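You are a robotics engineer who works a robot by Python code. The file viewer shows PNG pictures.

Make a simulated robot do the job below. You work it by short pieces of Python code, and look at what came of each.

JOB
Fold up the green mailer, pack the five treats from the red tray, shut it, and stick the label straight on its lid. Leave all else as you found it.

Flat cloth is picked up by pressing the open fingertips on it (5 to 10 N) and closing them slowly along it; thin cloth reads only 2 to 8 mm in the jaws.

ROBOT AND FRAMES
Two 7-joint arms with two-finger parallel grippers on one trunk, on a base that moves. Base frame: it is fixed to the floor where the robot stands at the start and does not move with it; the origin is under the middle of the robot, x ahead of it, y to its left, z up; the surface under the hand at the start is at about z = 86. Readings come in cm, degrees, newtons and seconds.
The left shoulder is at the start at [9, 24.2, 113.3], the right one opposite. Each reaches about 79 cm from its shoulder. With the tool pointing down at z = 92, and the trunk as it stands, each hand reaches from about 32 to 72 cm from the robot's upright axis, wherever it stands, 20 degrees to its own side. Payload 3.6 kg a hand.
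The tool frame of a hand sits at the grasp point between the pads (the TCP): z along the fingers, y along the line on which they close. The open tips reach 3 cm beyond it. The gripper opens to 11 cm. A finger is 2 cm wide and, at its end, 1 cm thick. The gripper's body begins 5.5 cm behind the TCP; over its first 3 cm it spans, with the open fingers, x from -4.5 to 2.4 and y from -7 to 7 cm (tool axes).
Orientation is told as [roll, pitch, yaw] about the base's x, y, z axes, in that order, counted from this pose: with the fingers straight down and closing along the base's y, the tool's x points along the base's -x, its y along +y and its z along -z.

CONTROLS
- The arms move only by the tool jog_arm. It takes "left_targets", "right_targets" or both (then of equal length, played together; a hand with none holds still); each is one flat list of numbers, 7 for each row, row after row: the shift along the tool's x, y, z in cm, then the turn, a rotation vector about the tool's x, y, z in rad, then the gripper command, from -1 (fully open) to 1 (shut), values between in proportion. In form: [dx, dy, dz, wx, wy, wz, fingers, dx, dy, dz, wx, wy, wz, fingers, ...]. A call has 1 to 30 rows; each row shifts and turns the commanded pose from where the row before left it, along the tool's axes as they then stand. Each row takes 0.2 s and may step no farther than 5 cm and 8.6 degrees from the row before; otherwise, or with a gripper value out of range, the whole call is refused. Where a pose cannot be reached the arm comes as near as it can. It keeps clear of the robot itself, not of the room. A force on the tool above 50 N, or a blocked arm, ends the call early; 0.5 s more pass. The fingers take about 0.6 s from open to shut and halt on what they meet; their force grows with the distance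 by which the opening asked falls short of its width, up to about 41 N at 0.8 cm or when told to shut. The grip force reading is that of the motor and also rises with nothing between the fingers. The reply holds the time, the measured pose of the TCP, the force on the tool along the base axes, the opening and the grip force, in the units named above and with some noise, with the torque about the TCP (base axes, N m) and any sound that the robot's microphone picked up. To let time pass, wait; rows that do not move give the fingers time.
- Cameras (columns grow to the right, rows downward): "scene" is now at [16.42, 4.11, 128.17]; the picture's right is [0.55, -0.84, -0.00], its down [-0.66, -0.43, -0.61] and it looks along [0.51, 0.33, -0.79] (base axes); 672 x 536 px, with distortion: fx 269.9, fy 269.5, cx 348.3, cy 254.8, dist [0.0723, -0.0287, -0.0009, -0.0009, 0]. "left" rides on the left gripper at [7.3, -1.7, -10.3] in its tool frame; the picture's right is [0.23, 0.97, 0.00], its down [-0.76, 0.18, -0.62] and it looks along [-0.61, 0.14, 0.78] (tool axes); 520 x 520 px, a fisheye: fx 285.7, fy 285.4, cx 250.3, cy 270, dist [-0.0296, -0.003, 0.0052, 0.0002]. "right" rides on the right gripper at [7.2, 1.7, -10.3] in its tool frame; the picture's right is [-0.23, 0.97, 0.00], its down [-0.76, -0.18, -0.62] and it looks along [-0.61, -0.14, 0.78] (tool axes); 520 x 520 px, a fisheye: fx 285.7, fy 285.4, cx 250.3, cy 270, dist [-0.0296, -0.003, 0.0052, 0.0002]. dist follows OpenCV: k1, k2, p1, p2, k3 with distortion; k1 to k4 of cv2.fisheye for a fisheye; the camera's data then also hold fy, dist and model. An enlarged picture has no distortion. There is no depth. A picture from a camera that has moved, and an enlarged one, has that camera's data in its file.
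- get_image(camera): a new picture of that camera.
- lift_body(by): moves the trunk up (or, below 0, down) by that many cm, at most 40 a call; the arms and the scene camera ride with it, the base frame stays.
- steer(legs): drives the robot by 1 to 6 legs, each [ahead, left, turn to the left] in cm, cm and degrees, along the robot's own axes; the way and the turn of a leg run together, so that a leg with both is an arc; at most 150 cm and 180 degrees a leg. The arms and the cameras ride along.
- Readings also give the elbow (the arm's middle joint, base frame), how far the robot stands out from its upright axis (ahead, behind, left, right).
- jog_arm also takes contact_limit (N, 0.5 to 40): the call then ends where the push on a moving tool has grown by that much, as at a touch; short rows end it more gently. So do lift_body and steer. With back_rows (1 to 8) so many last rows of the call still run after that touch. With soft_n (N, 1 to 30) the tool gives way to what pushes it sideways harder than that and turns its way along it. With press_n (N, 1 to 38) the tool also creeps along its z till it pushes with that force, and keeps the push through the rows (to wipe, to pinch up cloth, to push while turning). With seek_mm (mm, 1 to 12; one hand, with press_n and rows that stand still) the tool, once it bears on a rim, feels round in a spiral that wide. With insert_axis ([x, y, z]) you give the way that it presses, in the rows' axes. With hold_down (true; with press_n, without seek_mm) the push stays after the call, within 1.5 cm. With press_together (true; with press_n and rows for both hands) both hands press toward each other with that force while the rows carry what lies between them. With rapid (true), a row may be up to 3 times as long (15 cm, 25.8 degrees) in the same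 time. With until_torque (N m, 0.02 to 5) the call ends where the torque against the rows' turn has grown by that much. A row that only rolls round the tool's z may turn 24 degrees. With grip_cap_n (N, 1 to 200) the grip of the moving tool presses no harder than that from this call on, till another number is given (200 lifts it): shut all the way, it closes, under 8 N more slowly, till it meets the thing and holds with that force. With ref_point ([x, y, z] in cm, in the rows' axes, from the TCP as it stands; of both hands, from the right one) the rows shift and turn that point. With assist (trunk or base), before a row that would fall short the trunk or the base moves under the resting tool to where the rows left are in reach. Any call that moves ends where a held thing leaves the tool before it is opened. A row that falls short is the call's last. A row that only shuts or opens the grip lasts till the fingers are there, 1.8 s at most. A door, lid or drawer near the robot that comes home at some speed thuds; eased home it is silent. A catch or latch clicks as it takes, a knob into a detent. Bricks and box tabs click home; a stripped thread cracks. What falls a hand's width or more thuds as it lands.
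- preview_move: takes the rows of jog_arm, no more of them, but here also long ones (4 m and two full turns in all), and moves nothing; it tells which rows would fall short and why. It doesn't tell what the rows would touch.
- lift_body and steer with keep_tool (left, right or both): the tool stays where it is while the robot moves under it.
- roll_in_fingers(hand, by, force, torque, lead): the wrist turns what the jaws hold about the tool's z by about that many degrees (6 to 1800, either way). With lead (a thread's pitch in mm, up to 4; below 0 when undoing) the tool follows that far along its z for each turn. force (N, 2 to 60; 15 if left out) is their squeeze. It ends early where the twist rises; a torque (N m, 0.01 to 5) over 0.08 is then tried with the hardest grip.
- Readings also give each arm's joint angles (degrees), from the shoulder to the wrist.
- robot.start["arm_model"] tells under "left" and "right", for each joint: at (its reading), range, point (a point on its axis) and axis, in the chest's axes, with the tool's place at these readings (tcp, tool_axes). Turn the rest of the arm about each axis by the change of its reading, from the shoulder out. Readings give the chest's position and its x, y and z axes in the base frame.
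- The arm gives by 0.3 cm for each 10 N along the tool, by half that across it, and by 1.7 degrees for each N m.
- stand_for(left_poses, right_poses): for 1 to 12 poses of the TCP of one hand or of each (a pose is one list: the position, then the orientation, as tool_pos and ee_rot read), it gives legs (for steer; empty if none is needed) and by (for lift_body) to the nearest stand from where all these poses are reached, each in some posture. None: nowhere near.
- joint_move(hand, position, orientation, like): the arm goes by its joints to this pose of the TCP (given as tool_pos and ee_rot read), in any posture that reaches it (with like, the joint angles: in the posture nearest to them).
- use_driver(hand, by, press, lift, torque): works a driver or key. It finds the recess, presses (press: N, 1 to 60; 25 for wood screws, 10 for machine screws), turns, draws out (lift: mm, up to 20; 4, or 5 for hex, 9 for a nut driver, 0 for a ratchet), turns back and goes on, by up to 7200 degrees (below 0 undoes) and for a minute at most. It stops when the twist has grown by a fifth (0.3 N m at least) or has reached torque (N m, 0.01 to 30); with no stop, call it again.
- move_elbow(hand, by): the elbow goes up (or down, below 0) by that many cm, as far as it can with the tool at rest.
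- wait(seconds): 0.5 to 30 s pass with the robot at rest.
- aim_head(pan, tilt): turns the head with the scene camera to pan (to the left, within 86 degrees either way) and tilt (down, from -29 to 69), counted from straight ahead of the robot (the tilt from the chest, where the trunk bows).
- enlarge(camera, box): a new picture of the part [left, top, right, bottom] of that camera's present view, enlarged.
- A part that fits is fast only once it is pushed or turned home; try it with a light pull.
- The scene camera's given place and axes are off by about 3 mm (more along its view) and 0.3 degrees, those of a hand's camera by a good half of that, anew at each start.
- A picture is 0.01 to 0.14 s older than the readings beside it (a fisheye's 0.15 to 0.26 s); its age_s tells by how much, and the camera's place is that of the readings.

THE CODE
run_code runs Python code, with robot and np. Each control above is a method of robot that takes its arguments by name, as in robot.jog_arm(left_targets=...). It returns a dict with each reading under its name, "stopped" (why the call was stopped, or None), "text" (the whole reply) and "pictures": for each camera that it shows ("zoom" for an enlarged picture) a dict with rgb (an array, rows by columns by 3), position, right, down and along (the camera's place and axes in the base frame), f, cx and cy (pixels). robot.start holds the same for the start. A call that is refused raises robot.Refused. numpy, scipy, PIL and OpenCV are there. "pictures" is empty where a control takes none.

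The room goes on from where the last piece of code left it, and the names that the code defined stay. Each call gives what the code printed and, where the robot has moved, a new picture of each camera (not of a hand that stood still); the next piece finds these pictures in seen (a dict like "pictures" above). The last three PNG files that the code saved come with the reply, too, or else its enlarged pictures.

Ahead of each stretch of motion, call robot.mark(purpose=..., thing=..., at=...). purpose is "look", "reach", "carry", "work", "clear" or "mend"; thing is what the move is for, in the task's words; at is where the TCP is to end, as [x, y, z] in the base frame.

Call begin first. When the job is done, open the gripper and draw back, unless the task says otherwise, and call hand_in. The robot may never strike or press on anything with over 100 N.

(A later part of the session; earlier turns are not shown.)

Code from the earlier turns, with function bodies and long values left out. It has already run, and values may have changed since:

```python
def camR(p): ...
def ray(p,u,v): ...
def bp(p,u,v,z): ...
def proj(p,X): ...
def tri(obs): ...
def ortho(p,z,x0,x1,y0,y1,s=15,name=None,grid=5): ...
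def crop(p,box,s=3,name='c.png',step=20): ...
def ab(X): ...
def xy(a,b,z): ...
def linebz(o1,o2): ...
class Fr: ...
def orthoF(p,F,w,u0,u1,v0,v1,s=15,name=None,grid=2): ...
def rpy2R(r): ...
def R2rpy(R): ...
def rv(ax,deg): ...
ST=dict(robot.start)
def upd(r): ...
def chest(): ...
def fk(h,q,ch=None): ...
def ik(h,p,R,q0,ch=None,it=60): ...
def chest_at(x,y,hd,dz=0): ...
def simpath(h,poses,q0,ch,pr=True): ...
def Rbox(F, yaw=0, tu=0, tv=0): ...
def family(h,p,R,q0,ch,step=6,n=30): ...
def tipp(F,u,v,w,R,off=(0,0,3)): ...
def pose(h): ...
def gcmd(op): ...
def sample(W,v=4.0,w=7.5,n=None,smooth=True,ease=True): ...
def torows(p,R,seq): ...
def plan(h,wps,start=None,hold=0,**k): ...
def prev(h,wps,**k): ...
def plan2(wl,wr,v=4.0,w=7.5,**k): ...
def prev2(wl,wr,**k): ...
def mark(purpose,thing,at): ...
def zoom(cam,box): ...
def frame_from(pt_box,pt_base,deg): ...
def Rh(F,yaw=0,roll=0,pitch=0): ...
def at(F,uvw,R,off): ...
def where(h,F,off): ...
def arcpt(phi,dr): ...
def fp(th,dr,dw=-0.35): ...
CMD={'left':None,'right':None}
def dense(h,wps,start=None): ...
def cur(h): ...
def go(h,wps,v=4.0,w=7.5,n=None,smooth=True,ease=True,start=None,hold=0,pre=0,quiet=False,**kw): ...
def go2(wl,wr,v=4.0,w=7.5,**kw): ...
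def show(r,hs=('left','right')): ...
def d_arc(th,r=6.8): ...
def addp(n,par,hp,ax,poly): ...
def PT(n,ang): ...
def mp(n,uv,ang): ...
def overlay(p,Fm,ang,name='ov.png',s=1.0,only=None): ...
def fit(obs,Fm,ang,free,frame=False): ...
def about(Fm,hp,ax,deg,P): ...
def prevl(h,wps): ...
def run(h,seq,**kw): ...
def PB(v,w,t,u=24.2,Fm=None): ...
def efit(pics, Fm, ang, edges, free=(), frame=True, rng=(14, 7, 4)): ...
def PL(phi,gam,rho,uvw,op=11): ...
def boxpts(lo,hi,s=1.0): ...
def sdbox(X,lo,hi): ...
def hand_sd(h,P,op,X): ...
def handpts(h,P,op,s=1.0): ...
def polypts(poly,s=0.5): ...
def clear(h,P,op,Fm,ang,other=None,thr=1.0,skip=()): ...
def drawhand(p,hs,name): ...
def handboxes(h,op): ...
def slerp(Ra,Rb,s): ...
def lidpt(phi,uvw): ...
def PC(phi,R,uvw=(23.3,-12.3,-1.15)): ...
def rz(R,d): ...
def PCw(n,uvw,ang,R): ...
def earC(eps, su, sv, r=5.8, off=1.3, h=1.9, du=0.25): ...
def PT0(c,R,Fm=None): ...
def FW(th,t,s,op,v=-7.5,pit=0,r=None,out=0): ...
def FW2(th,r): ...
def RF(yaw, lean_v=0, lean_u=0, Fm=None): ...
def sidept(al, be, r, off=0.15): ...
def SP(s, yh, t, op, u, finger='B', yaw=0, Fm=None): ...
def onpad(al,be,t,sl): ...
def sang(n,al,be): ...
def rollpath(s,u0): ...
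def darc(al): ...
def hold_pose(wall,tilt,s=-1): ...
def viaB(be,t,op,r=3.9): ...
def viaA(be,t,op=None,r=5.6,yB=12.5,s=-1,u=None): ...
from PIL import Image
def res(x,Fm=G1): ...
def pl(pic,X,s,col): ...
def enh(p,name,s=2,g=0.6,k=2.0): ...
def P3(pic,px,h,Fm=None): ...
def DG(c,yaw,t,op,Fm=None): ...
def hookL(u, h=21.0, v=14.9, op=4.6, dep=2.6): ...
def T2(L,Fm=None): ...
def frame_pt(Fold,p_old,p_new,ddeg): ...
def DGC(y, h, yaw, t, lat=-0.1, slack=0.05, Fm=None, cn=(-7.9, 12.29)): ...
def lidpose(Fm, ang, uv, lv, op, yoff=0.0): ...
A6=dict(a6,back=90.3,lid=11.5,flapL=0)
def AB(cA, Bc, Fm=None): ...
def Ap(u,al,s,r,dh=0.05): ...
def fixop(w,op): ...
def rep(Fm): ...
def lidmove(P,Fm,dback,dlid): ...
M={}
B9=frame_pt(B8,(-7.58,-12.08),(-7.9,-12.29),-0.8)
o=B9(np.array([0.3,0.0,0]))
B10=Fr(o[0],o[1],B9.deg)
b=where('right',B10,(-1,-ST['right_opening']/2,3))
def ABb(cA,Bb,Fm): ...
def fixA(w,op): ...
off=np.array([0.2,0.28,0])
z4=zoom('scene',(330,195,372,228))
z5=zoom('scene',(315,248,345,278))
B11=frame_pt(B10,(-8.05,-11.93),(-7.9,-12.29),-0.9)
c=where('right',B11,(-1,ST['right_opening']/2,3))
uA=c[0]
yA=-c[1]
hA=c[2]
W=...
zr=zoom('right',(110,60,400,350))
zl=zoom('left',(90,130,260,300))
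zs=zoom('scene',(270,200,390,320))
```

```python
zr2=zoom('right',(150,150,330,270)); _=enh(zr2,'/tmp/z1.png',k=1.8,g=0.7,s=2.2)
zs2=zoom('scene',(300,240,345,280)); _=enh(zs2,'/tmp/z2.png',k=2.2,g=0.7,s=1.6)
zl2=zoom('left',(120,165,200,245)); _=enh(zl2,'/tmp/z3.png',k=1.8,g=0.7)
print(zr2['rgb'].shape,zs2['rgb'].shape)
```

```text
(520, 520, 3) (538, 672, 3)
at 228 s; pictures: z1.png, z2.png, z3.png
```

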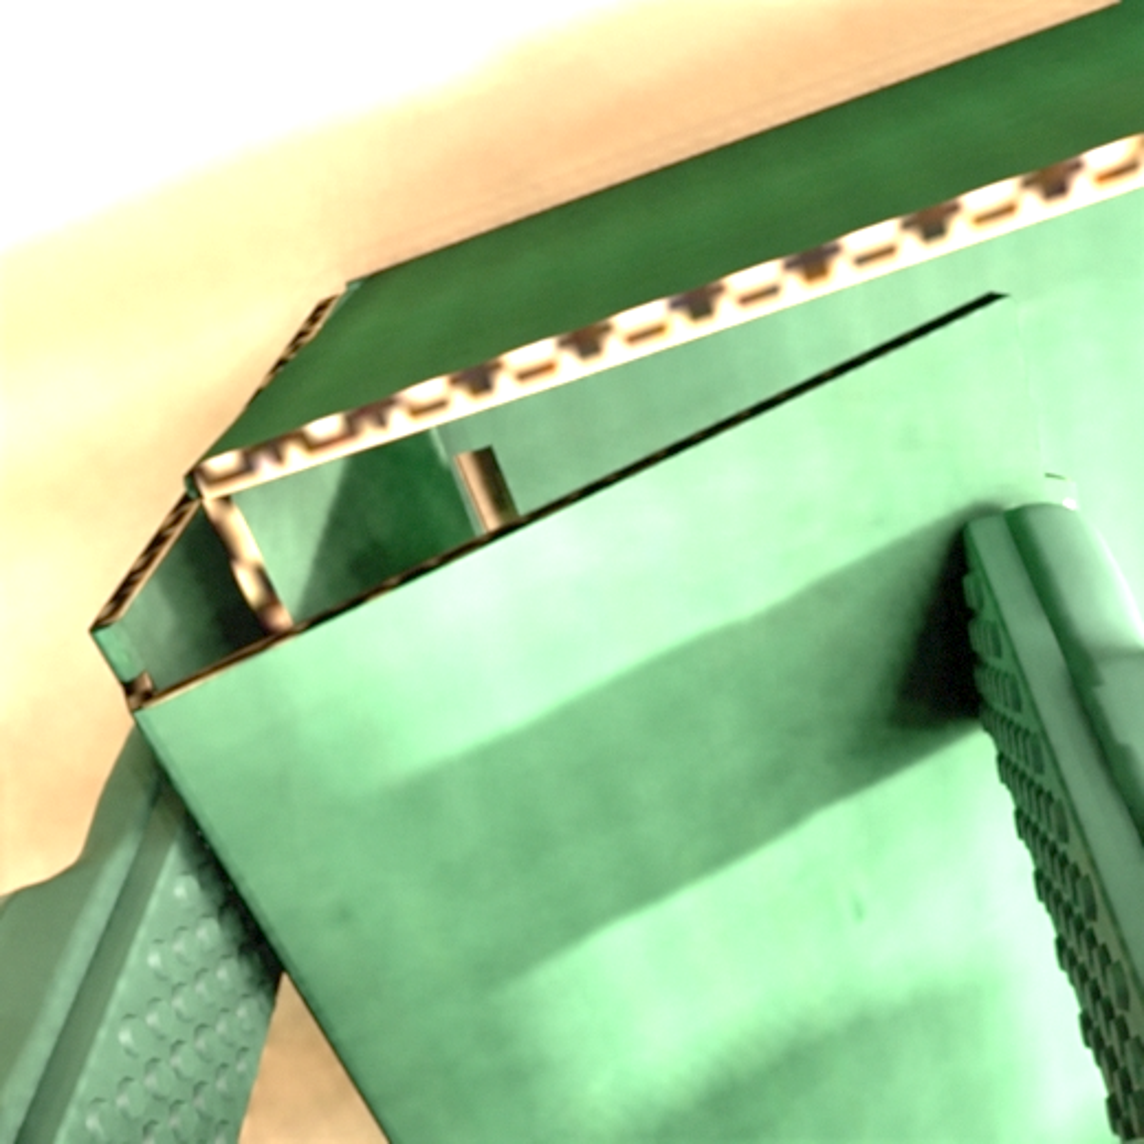

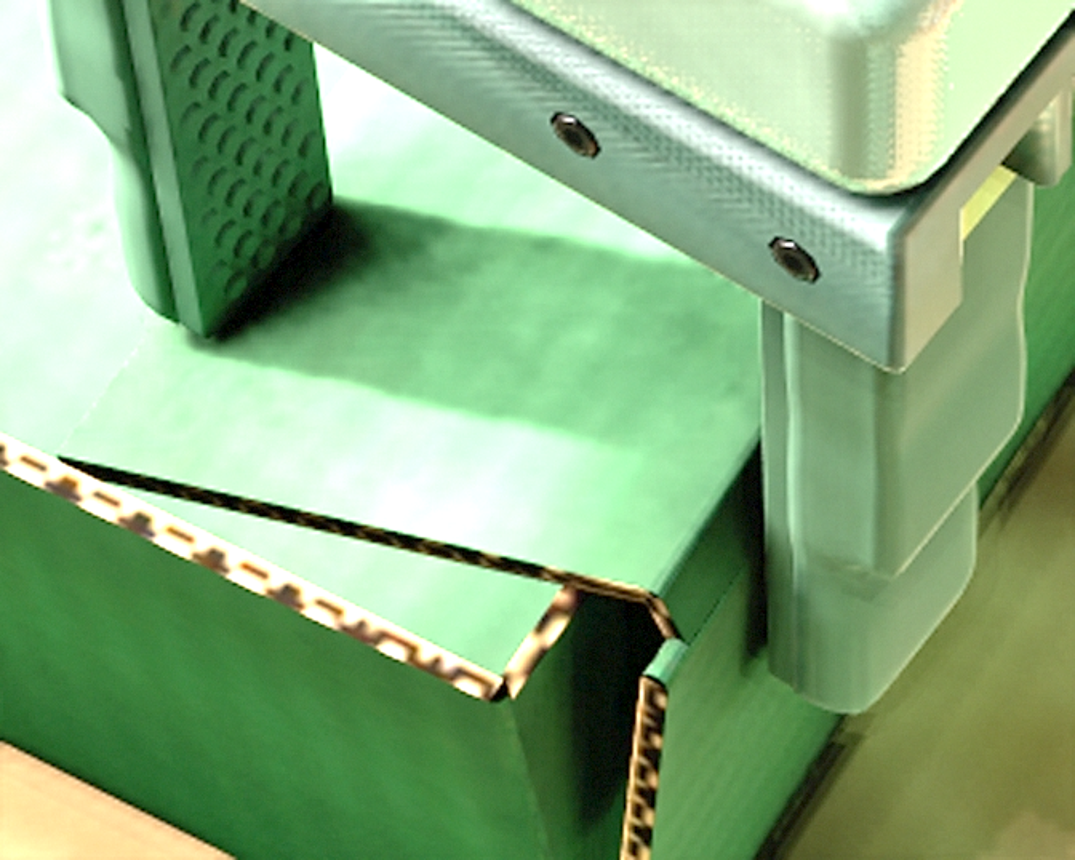

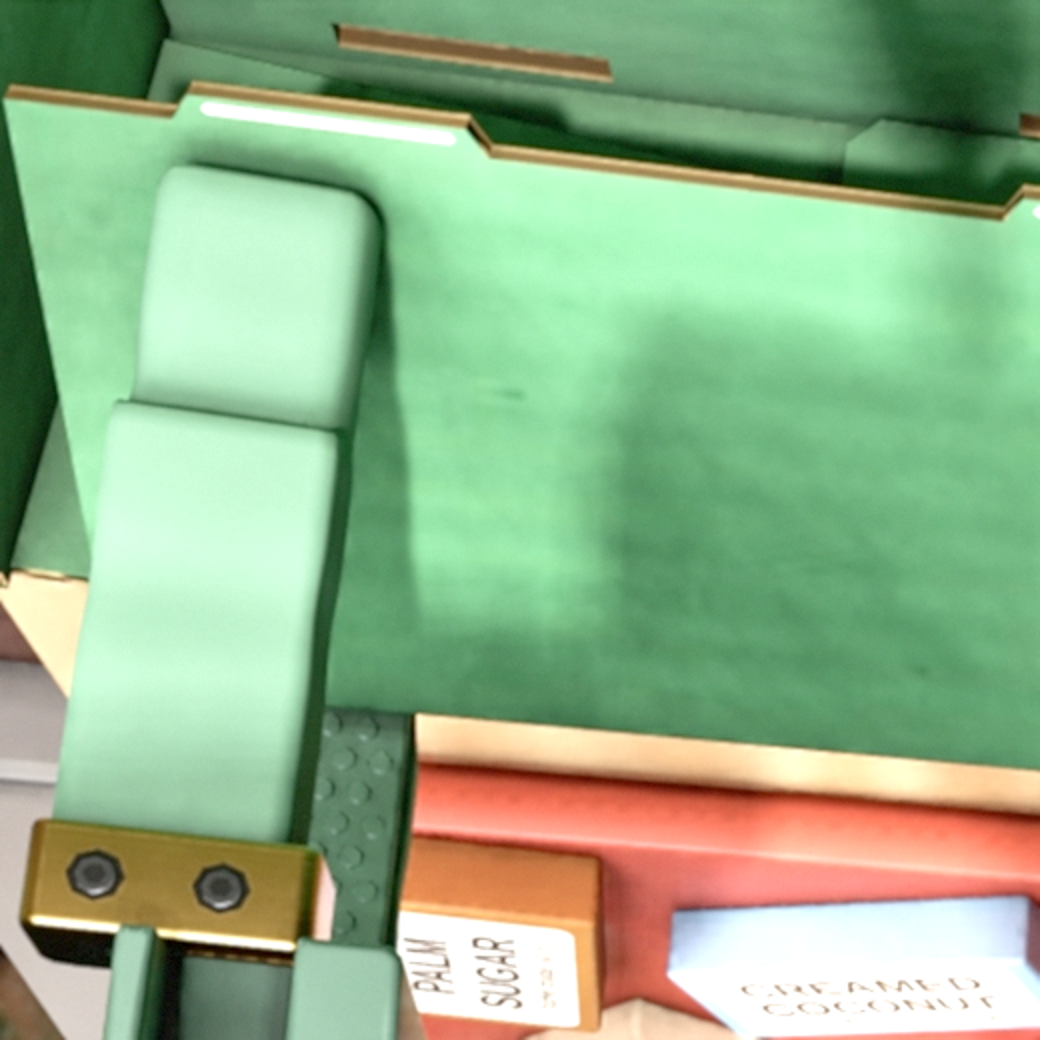

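```python
def PU(pic,px,u,Fm):
    d=Fm.R.T@ray(pic,*px); o=Fm.inv(np.array(pic['position'],float)); return o+d*(u-o[0])/d[0]
r_=lambda x,y:(zr2,x/2.2,y/2.2); s_=lambda x,y:(zs2,x/1.6,y/1.6); l_=lambda x,y:(zl2,x/2,y/2)
print('end F',T2([r_(1008,295),s_(60,456),l_(5,99)],B11),T2([r_(1008,295),l_(5,99)],B11))
print('F top inner',T2([r_(228,495),s_(505,678),l_(11,570)],B11))
print('base inner corner',np.round(P3(zl2,(166/2,39/2),0.3,B11),2),'slot front end L',np.round(P3(zl2,(334/2,25/2),0.28,B11),2),'R',np.round(P3(zr2,(490/2.2,448/2.2),0.28,B11),2))
print('bottom corner R',np.round(P3(zr2,(343/2.2,283/2.2),0.15,B11),2),'scene',np.round(P3(zs,(319,397),0.1,B11),2),np.round(P3(zs,(472,167),0.1,B11),2))
for h in(7.8,8.0,8.2): print('O top',h,np.round(P3(zr2,(90/2.2,630/2.2),h,B11),2),np.round(P3(zs2,(667/1.6,684/1.6),h,B11),2))
for h in(8.3,8.5,8.7): print('apex',h,np.round(P3(zr2,(137/2.2,714/2.2),h,B11),2),np.round(P3(zs2,(655/1.6,595/1.6),h,B11),2))
p,R=pose('right'); op=ST['right_opening']; X=B11.inv(p+R@np.array([1,op/2,3])); print('A front tip',np.round(X,2),'R',np.round(P3(zr2,(965/2.2,522/2.2),X[2],B11),2),'S',np.round(P3(zs2,(208/1.6,338/1.6),X[2],B11),2))
print('ear top inner edge',[np.round(P3(zr2,(x/2.2,y/2.2),h,B11),2) for x,y,h in[(228,495,7.65),(292,623,7.8)]])
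print('ear bottom',[np.round(P3(zr2,(x/2.2,y/2.2),h,B11),2) for x,y,h in[(431,430,0.55),(478,534,0.8)]])
```

```text
end F [-6.95 -6.08  5.27] [-7.02 -6.15  5.16]
F top inner [ -8.14 -12.05   7.65]
base inner corner [ -7.24 -11.94   0.3 ] slot front end L [ -5.15 -11.22   0.28] R [ -5.66 -11.44   0.28]
bottom corner R [ -7.86 -12.35   0.15] scene [ -7.32 -12.14   0.1 ] [  8.39 -11.99   0.1 ]
O top 7.8 [ -7.83 -13.49   7.8 ] [ -7.38 -13.24   7.8 ]
O top 8.0 [ -7.91 -13.4    8.  ] [ -7.48 -13.32   8.  ]
O top 8.2 [ -7.98 -13.31   8.2 ] [ -7.57 -13.39   8.2 ]
apex 8.3 [ -7.3  -13.27   8.3 ] [ -6.91 -12.87   8.3 ]
apex 8.5 [ -7.39 -13.18   8.5 ] [ -7.01 -12.94   8.5 ]
apex 8.7 [ -7.48 -13.08   8.7 ] [ -7.11 -13.02   8.7 ]
A front tip [-5.58 -6.91  5.73] R [-5.62 -6.83  5.73] S [-5.21 -6.67  5.73]
ear top inner edge [array([ -8.42, -12.1 ,   7.65]), array([ -7.41, -12.04,   7.8 ])]
ear bottom [array([ -6.15, -11.96,   0.55]), array([ -4.91, -11.85,   0.8 ])]
at 228 s; pictures: none, as the robot has not moved
```

```python
W=[DG((uA-0.25,6.6,6.3),-4,3,6.3,B11),DG((uA-0.3,6.1,6.55),-4,2,6.3,B11)]
mark('work','green mailer: right side wall',W[-1][0])
r=go('right',W,n=6,hold=3); rep(B11)
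zr2=zoom('right',(150,130,330,310)); _=enh(zr2,'/tmp/z1.png',k=1.8,g=0.7)
zs=zoom('scene',(270,200,390,320)); Image.fromarray(zs['rgb']).save('/tmp/z2.png')
zl=zoom('left',(90,130,260,300)); _=enh(zl,'/tmp/z3.png',k=1.6,g=0.7)
```

```text
t 229.6 stopped: None
  right [40.56, 16.53, 95.22] [1.6, 0.3, -18.0] F [-8.0, -12.2, -2.5] T [0.08, -0.06, -0.08] op 6.54 gf 7.1 
     q [102.3, -6.2, -111.9, 80.5, -103.2, 79.5, -90.4] elb [ 41.  -2. 124.]
  * left_mean force [9.22, 11.43, 4.56]
  * right_mean force [-8.33, -11.78, -2.54]
  * stops so far 1, the hardest at 53 N
   rows 9 miss [-0.3  -0.15 -0.32] 0.5 deg
A [-4.11 -6.21  6.21] B [ -5.56 -12.67   6.03] F right [ -5.2 -13.4  -2.5] F left [ 6.2 13.3  4.6] left [56.63, 33.92, 106.84] [9.0, -35.6, -108.8]
at 230 s; pictures: scene, right, z1.png, z2.png, z3.png
```

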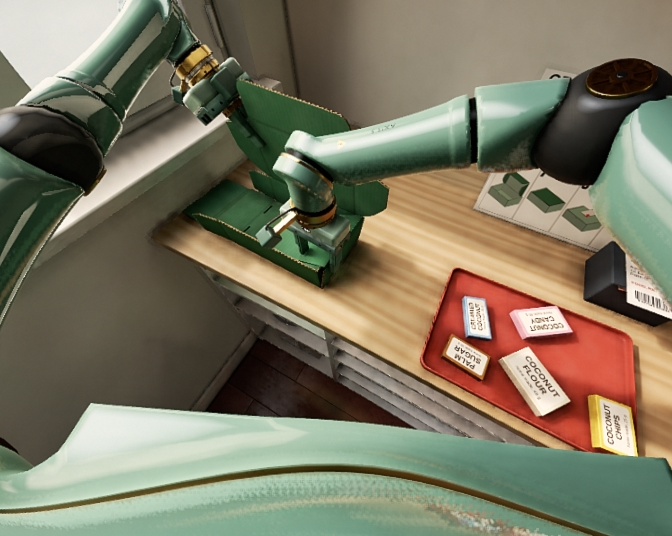

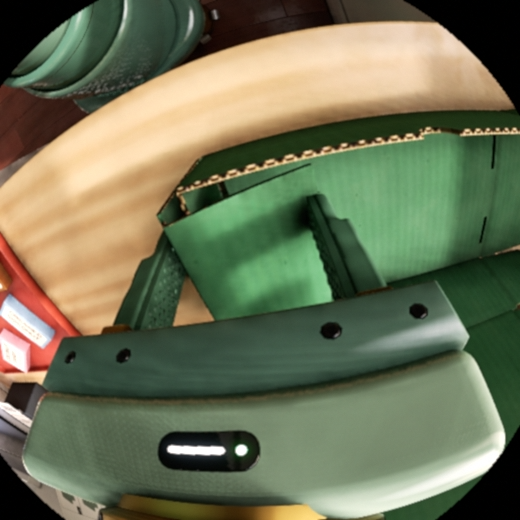

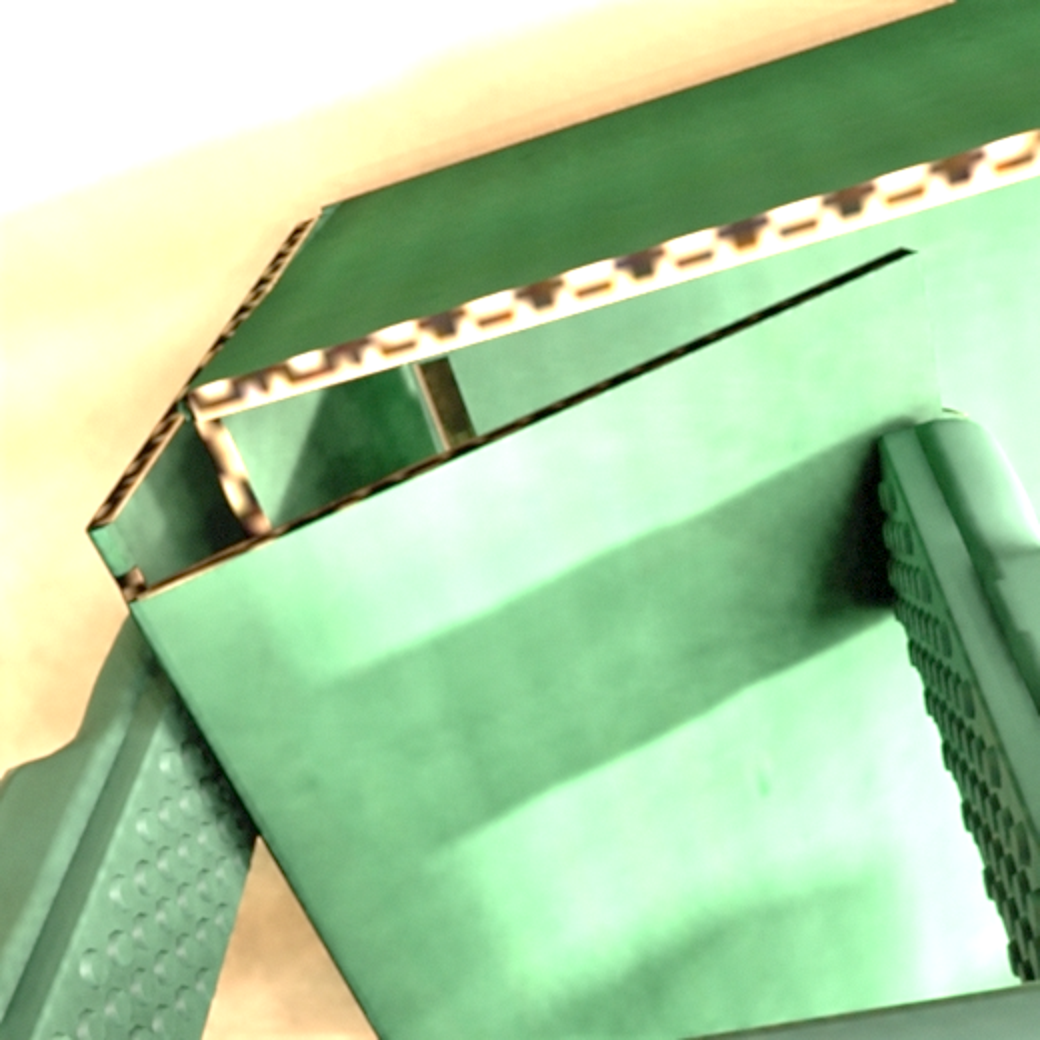

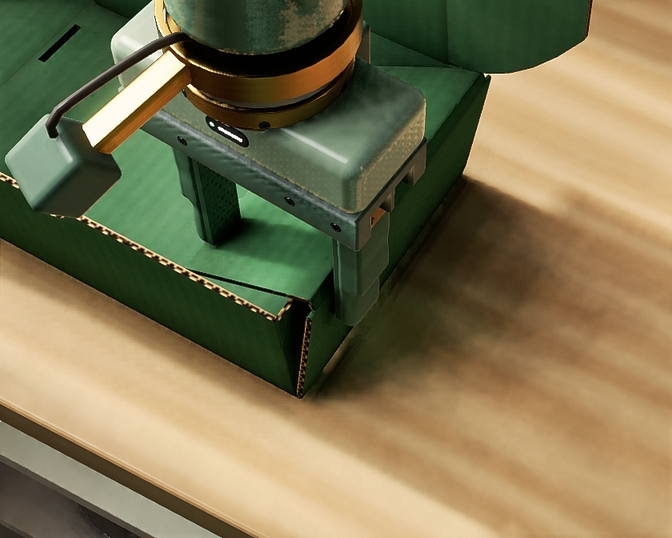

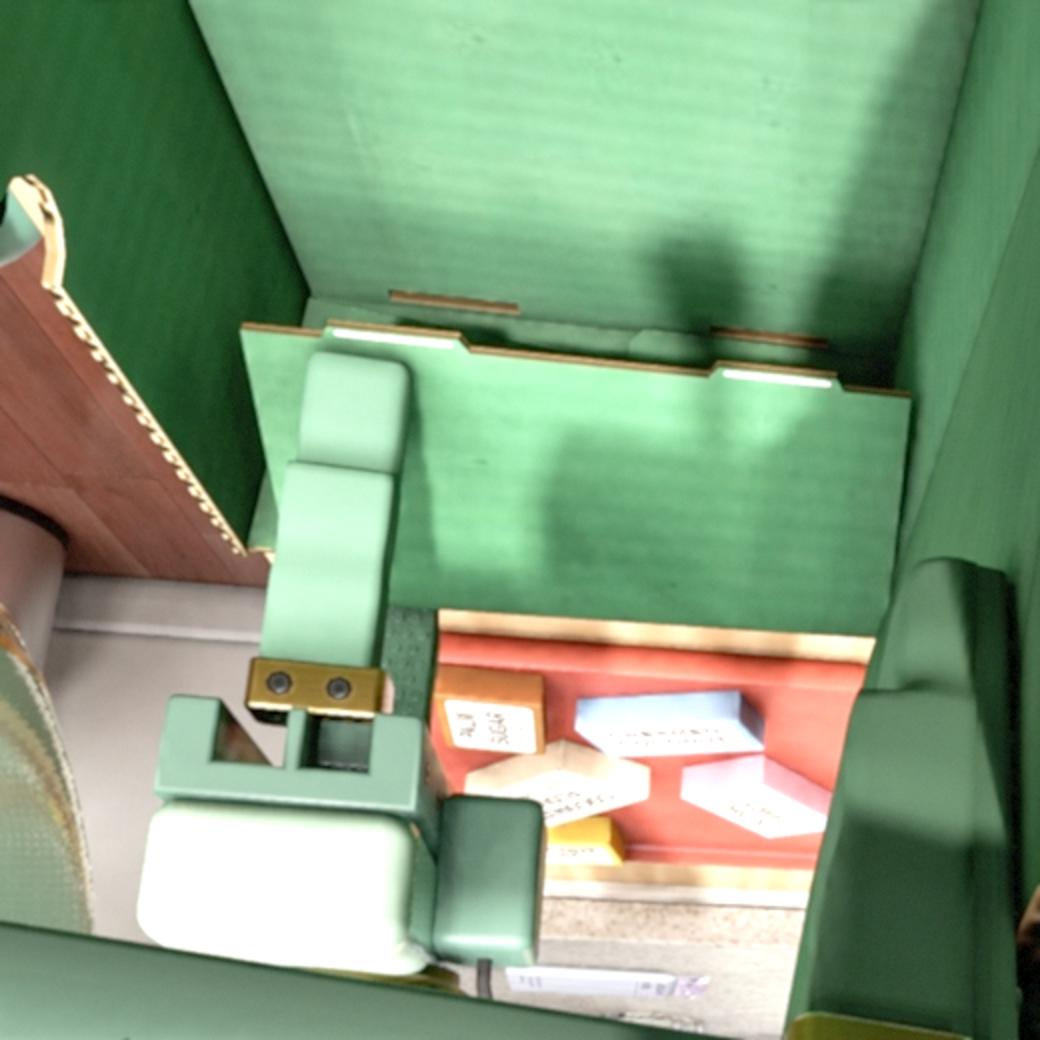

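```python
z4=zoom('scene',(335,195,371,224)); _=enh(z4,'/tmp/z3.png',k=1.8,g=0.7)
z5=zoom('scene',(335,200,385,245)); overlay(z5,B11,dict(A6,lid=6,back=91,outR=84,briR=60,innR=61,flapR=5),'/tmp/o3.png',1.8)
print(z4['rgb'].shape, np.round(B11.inv(np.array(z4['position'])),1))
```

```text
(538, 672, 3) [-28.5 -29.2  50.6]
at 230 s; pictures: z3.png, o3.png
```

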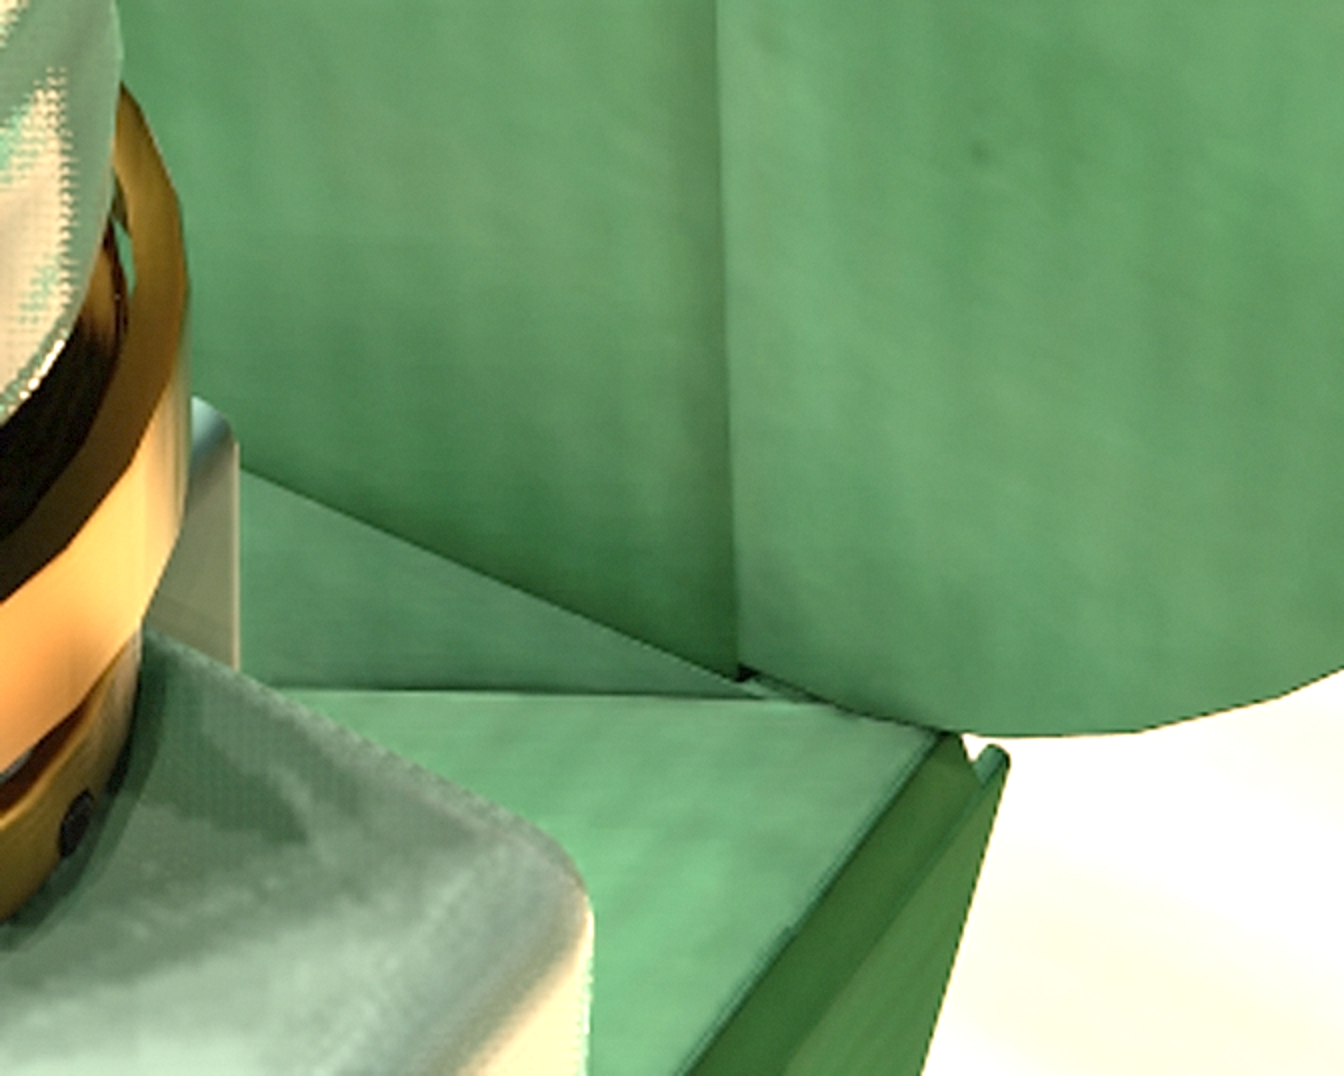

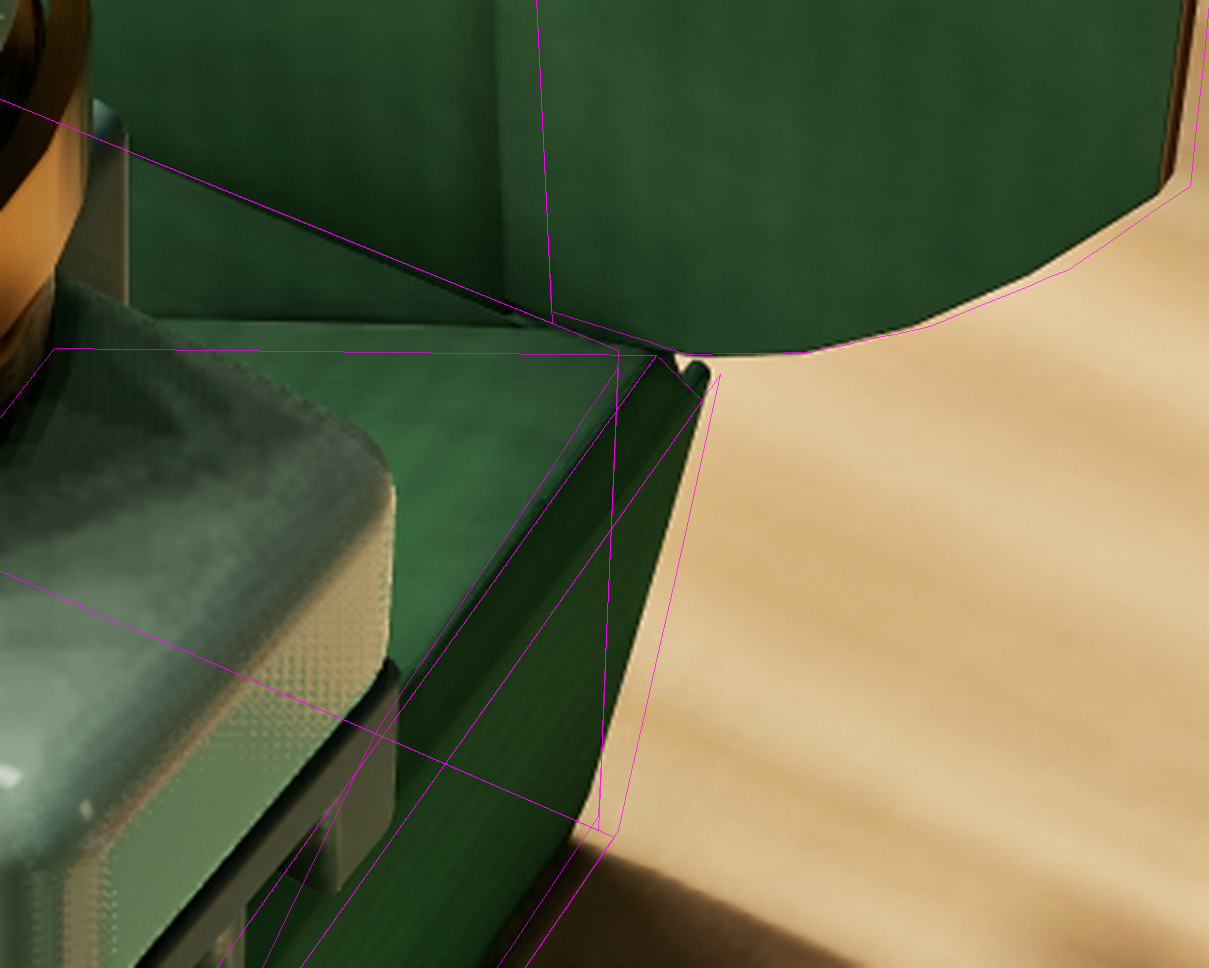

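```python
W=[DG((uA-0.45,6.9,5.95),-4,2,6.3,B11),DG((uA-0.75,7.2,5.85),-4,2,6.3,B11)]
mark('mend','green mailer: free the side from under the lid flap',W[-1][0])
r=go('right',W,n=6,hold=2); rep(B11)
print(np.round(B11.inv(cur('left')[0]),2),np.round(B11.inv(pose('left')[0]),2))
Pl=cur('left'); Q=about(B11,B11.inv(Pl[0]),(0,-1,0),2.2,Pl)
r=go('left',[(Q[0],Q[1],0.0)],n=4,hold=3); rep(B11)
z4=zoom('scene',(335,195,371,224)); _=enh(z4,'/tmp/z3.png',k=1.8,g=0.7)
zs=zoom('scene',(270,200,390,320)); Image.fromarray(zs['rgb']).save('/tmp/z2.png')
zl=zoom('left',(90,130,260,300)); _=enh(zl,'/tmp/z1.png',k=1.6,g=0.7)
```

```text
t 231.3 stopped: None
  right [40.3, 15.89, 94.78] [2.1, -0.1, -17.9] F [0.8, -1.9, 3.5] T [-0.01, -0.01, 0.05] op 6.42 gf 2.1 
     q [102.2, -5.0, -112.3, 83.1, -104.3, 78.5, -88.5] elb [ 42.  -3. 124.]
  * left_mean force [1.4, 3.46, 1.77]
  * right_mean force [0.54, -2.51, 3.46]
  * stops so far 1, the hardest at 53 N
   rows 8 miss [ 0.14  0.17 -0.06] 0.2 deg
A [-4.2  -6.93  5.8 ] B [ -5.63 -13.27   5.56] F right [ 1.1 -2.3  3.5] F left [0.5 3.7 1.8] left [56.5, 33.52, 106.61] [7.8, -36.5, -108.1]
[ 6.08 10.83 20.47] [ 6.01 10.86 20.51]
t 232.8 stopped: None
  left [56.3, 33.34, 106.55] [9.6, -36.4, -109.5] F [-1.2, 1.2, -0.5] T [0.04, 0.33, -0.41] op 0.28 gf 32.4 
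     q [85.9, 24.0, -53.5, 36.2, 142.0, -128.4, -56.9] elb [ 19.  46. 118.]
  * left_mean force [-1.23, 1.17, -0.6]
  * right_mean force [0.55, -1.97, 2.82]
  * stops so far 1, the hardest at 53 N
   rows 7 miss [-0.26 -0.14 -0.02] 1.1 deg
A [-4.21 -6.99  5.77] B [ -5.65 -13.26   5.54] F right [ 1.  -1.8  2.8] F left [-1.5  0.8 -0.6] left [56.3, 33.34, 106.55] [9.6, -36.4, -109.5]
at 233 s; pictures: scene, right, left, z3.png, z2.png, z1.png
```

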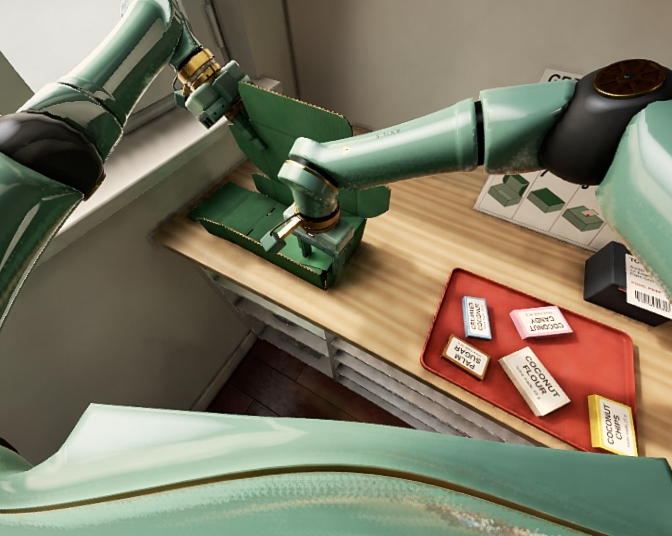

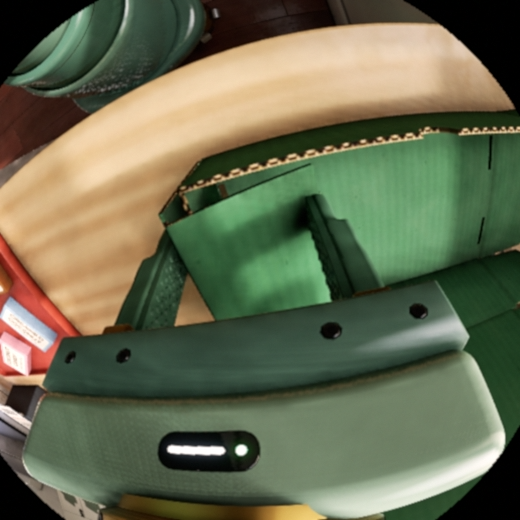

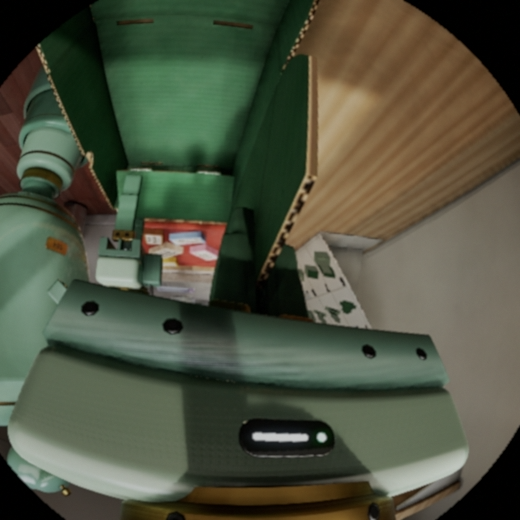

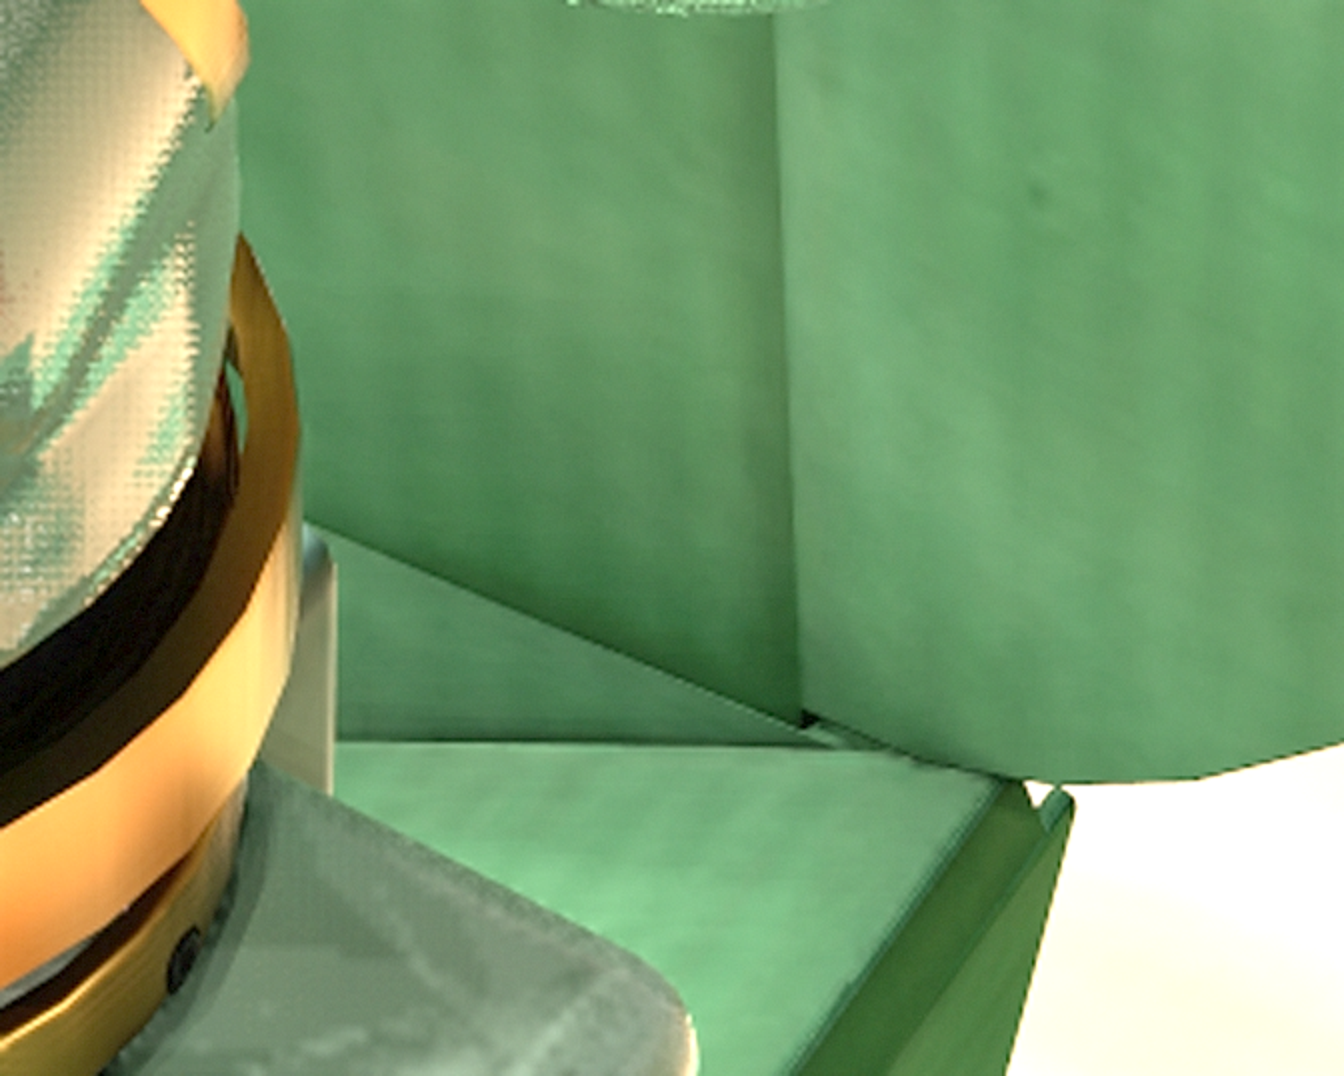

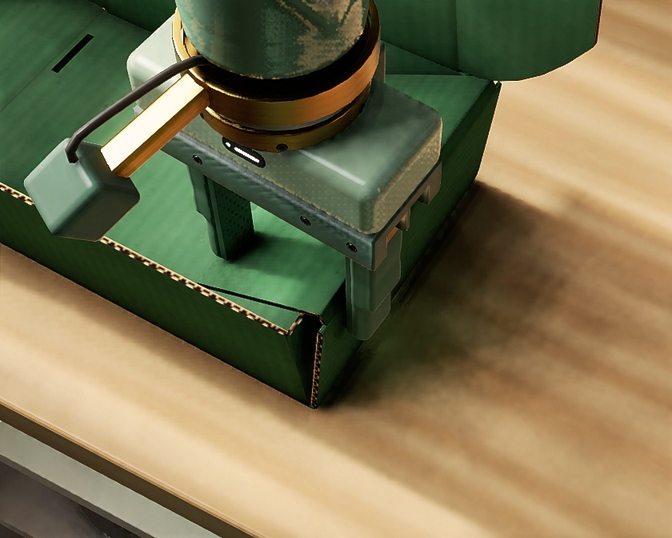

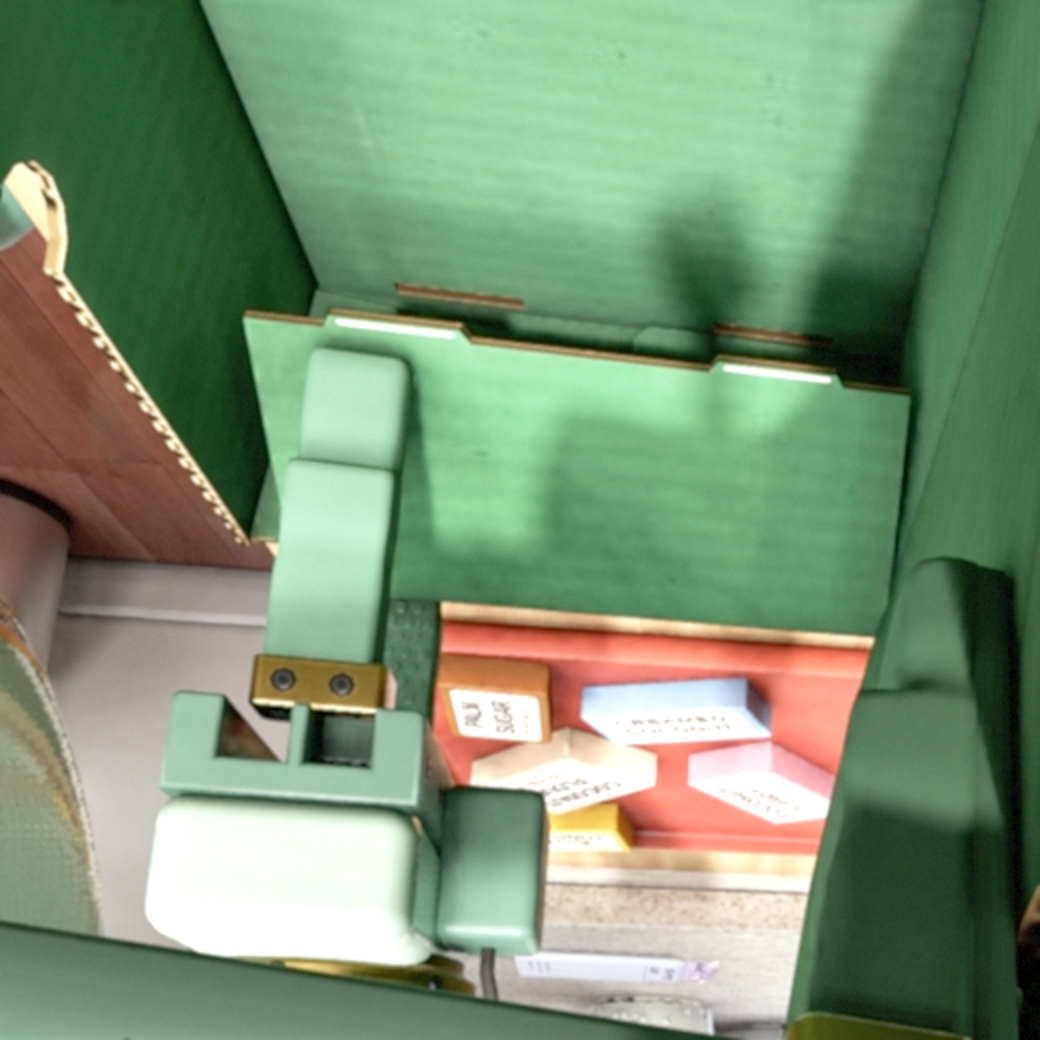

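```python
Pl=pose('left'); Q=about(B11,B11.inv(Pl[0]),(0,-1,0),-4.3,Pl); Q=(Q[0]+B11.R@np.array([-1.0,0,0.1]),Q[1],0.0)
Wr=DG((uA-0.75-2.75,7.15,6.15),-4,5,6.3,B11)
prev('left',[Q],n=8)
mark('mend','green mailer: free the side from under the lid flap',Wr[0])
r=go2([Q,Q],[Wr,Wr],v=0.4,w=0.7)
r=upd(robot.wait(seconds=0.5)); rep(B11); print(ST['left_wrist_torque'])
z4=zoom('scene',(325,200,375,240)); _=enh(z4,'/tmp/z3.png',k=1.8,g=0.7)
zs=zoom('scene',(260,200,380,320)); Image.fromarray(zs['rgb']).save('/tmp/z2.png')
zl=zoom('left',(90,130,260,300)); _=enh(zl,'/tmp/z1.png',k=1.6,g=0.7)
```

```text
left 8 rows: every row is in reach
t 234.9 stopped: None
  left [55.24, 33.6, 106.81] [4.1, -36.5, -106.5] F [0.9, 1.2, -0.5] T [-0.01, -0.02, -0.17] op 0.28 gf 32.2 
     q [86.7, 24.2, -55.6, 36.1, 146.6, -133.7, -51.0] elb [ 19.  46. 119.]
  right [37.49, 16.51, 94.73] [4.8, 0.1, -17.8] F [0.6, -1.3, 1.4] T [-0.02, -0.02, 0.07] op 6.37 gf 1.4 
     q [102.3, -4.7, -111.4, 89.3, -107.5, 75.7, -80.4] elb [ 41.  -3. 124.]
  * stops so far 1, the hardest at 53 N
   miss left [-0.09  0.02  0.16]
   miss right [ 0.04  0.21 -0.23]
A [-7.09 -6.91  5.89] B [ -8.5  -13.18   5.37] F right [-0.3 -1.5  0.9] F left [0.5 1.4 0.1] left [55.24, 33.61, 106.8] [4.1, -36.5, -106.5]
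[-0.01, -0.02, -0.2]
at 235 s; pictures: scene, right, left, z3.png, z2.png, z1.png
```

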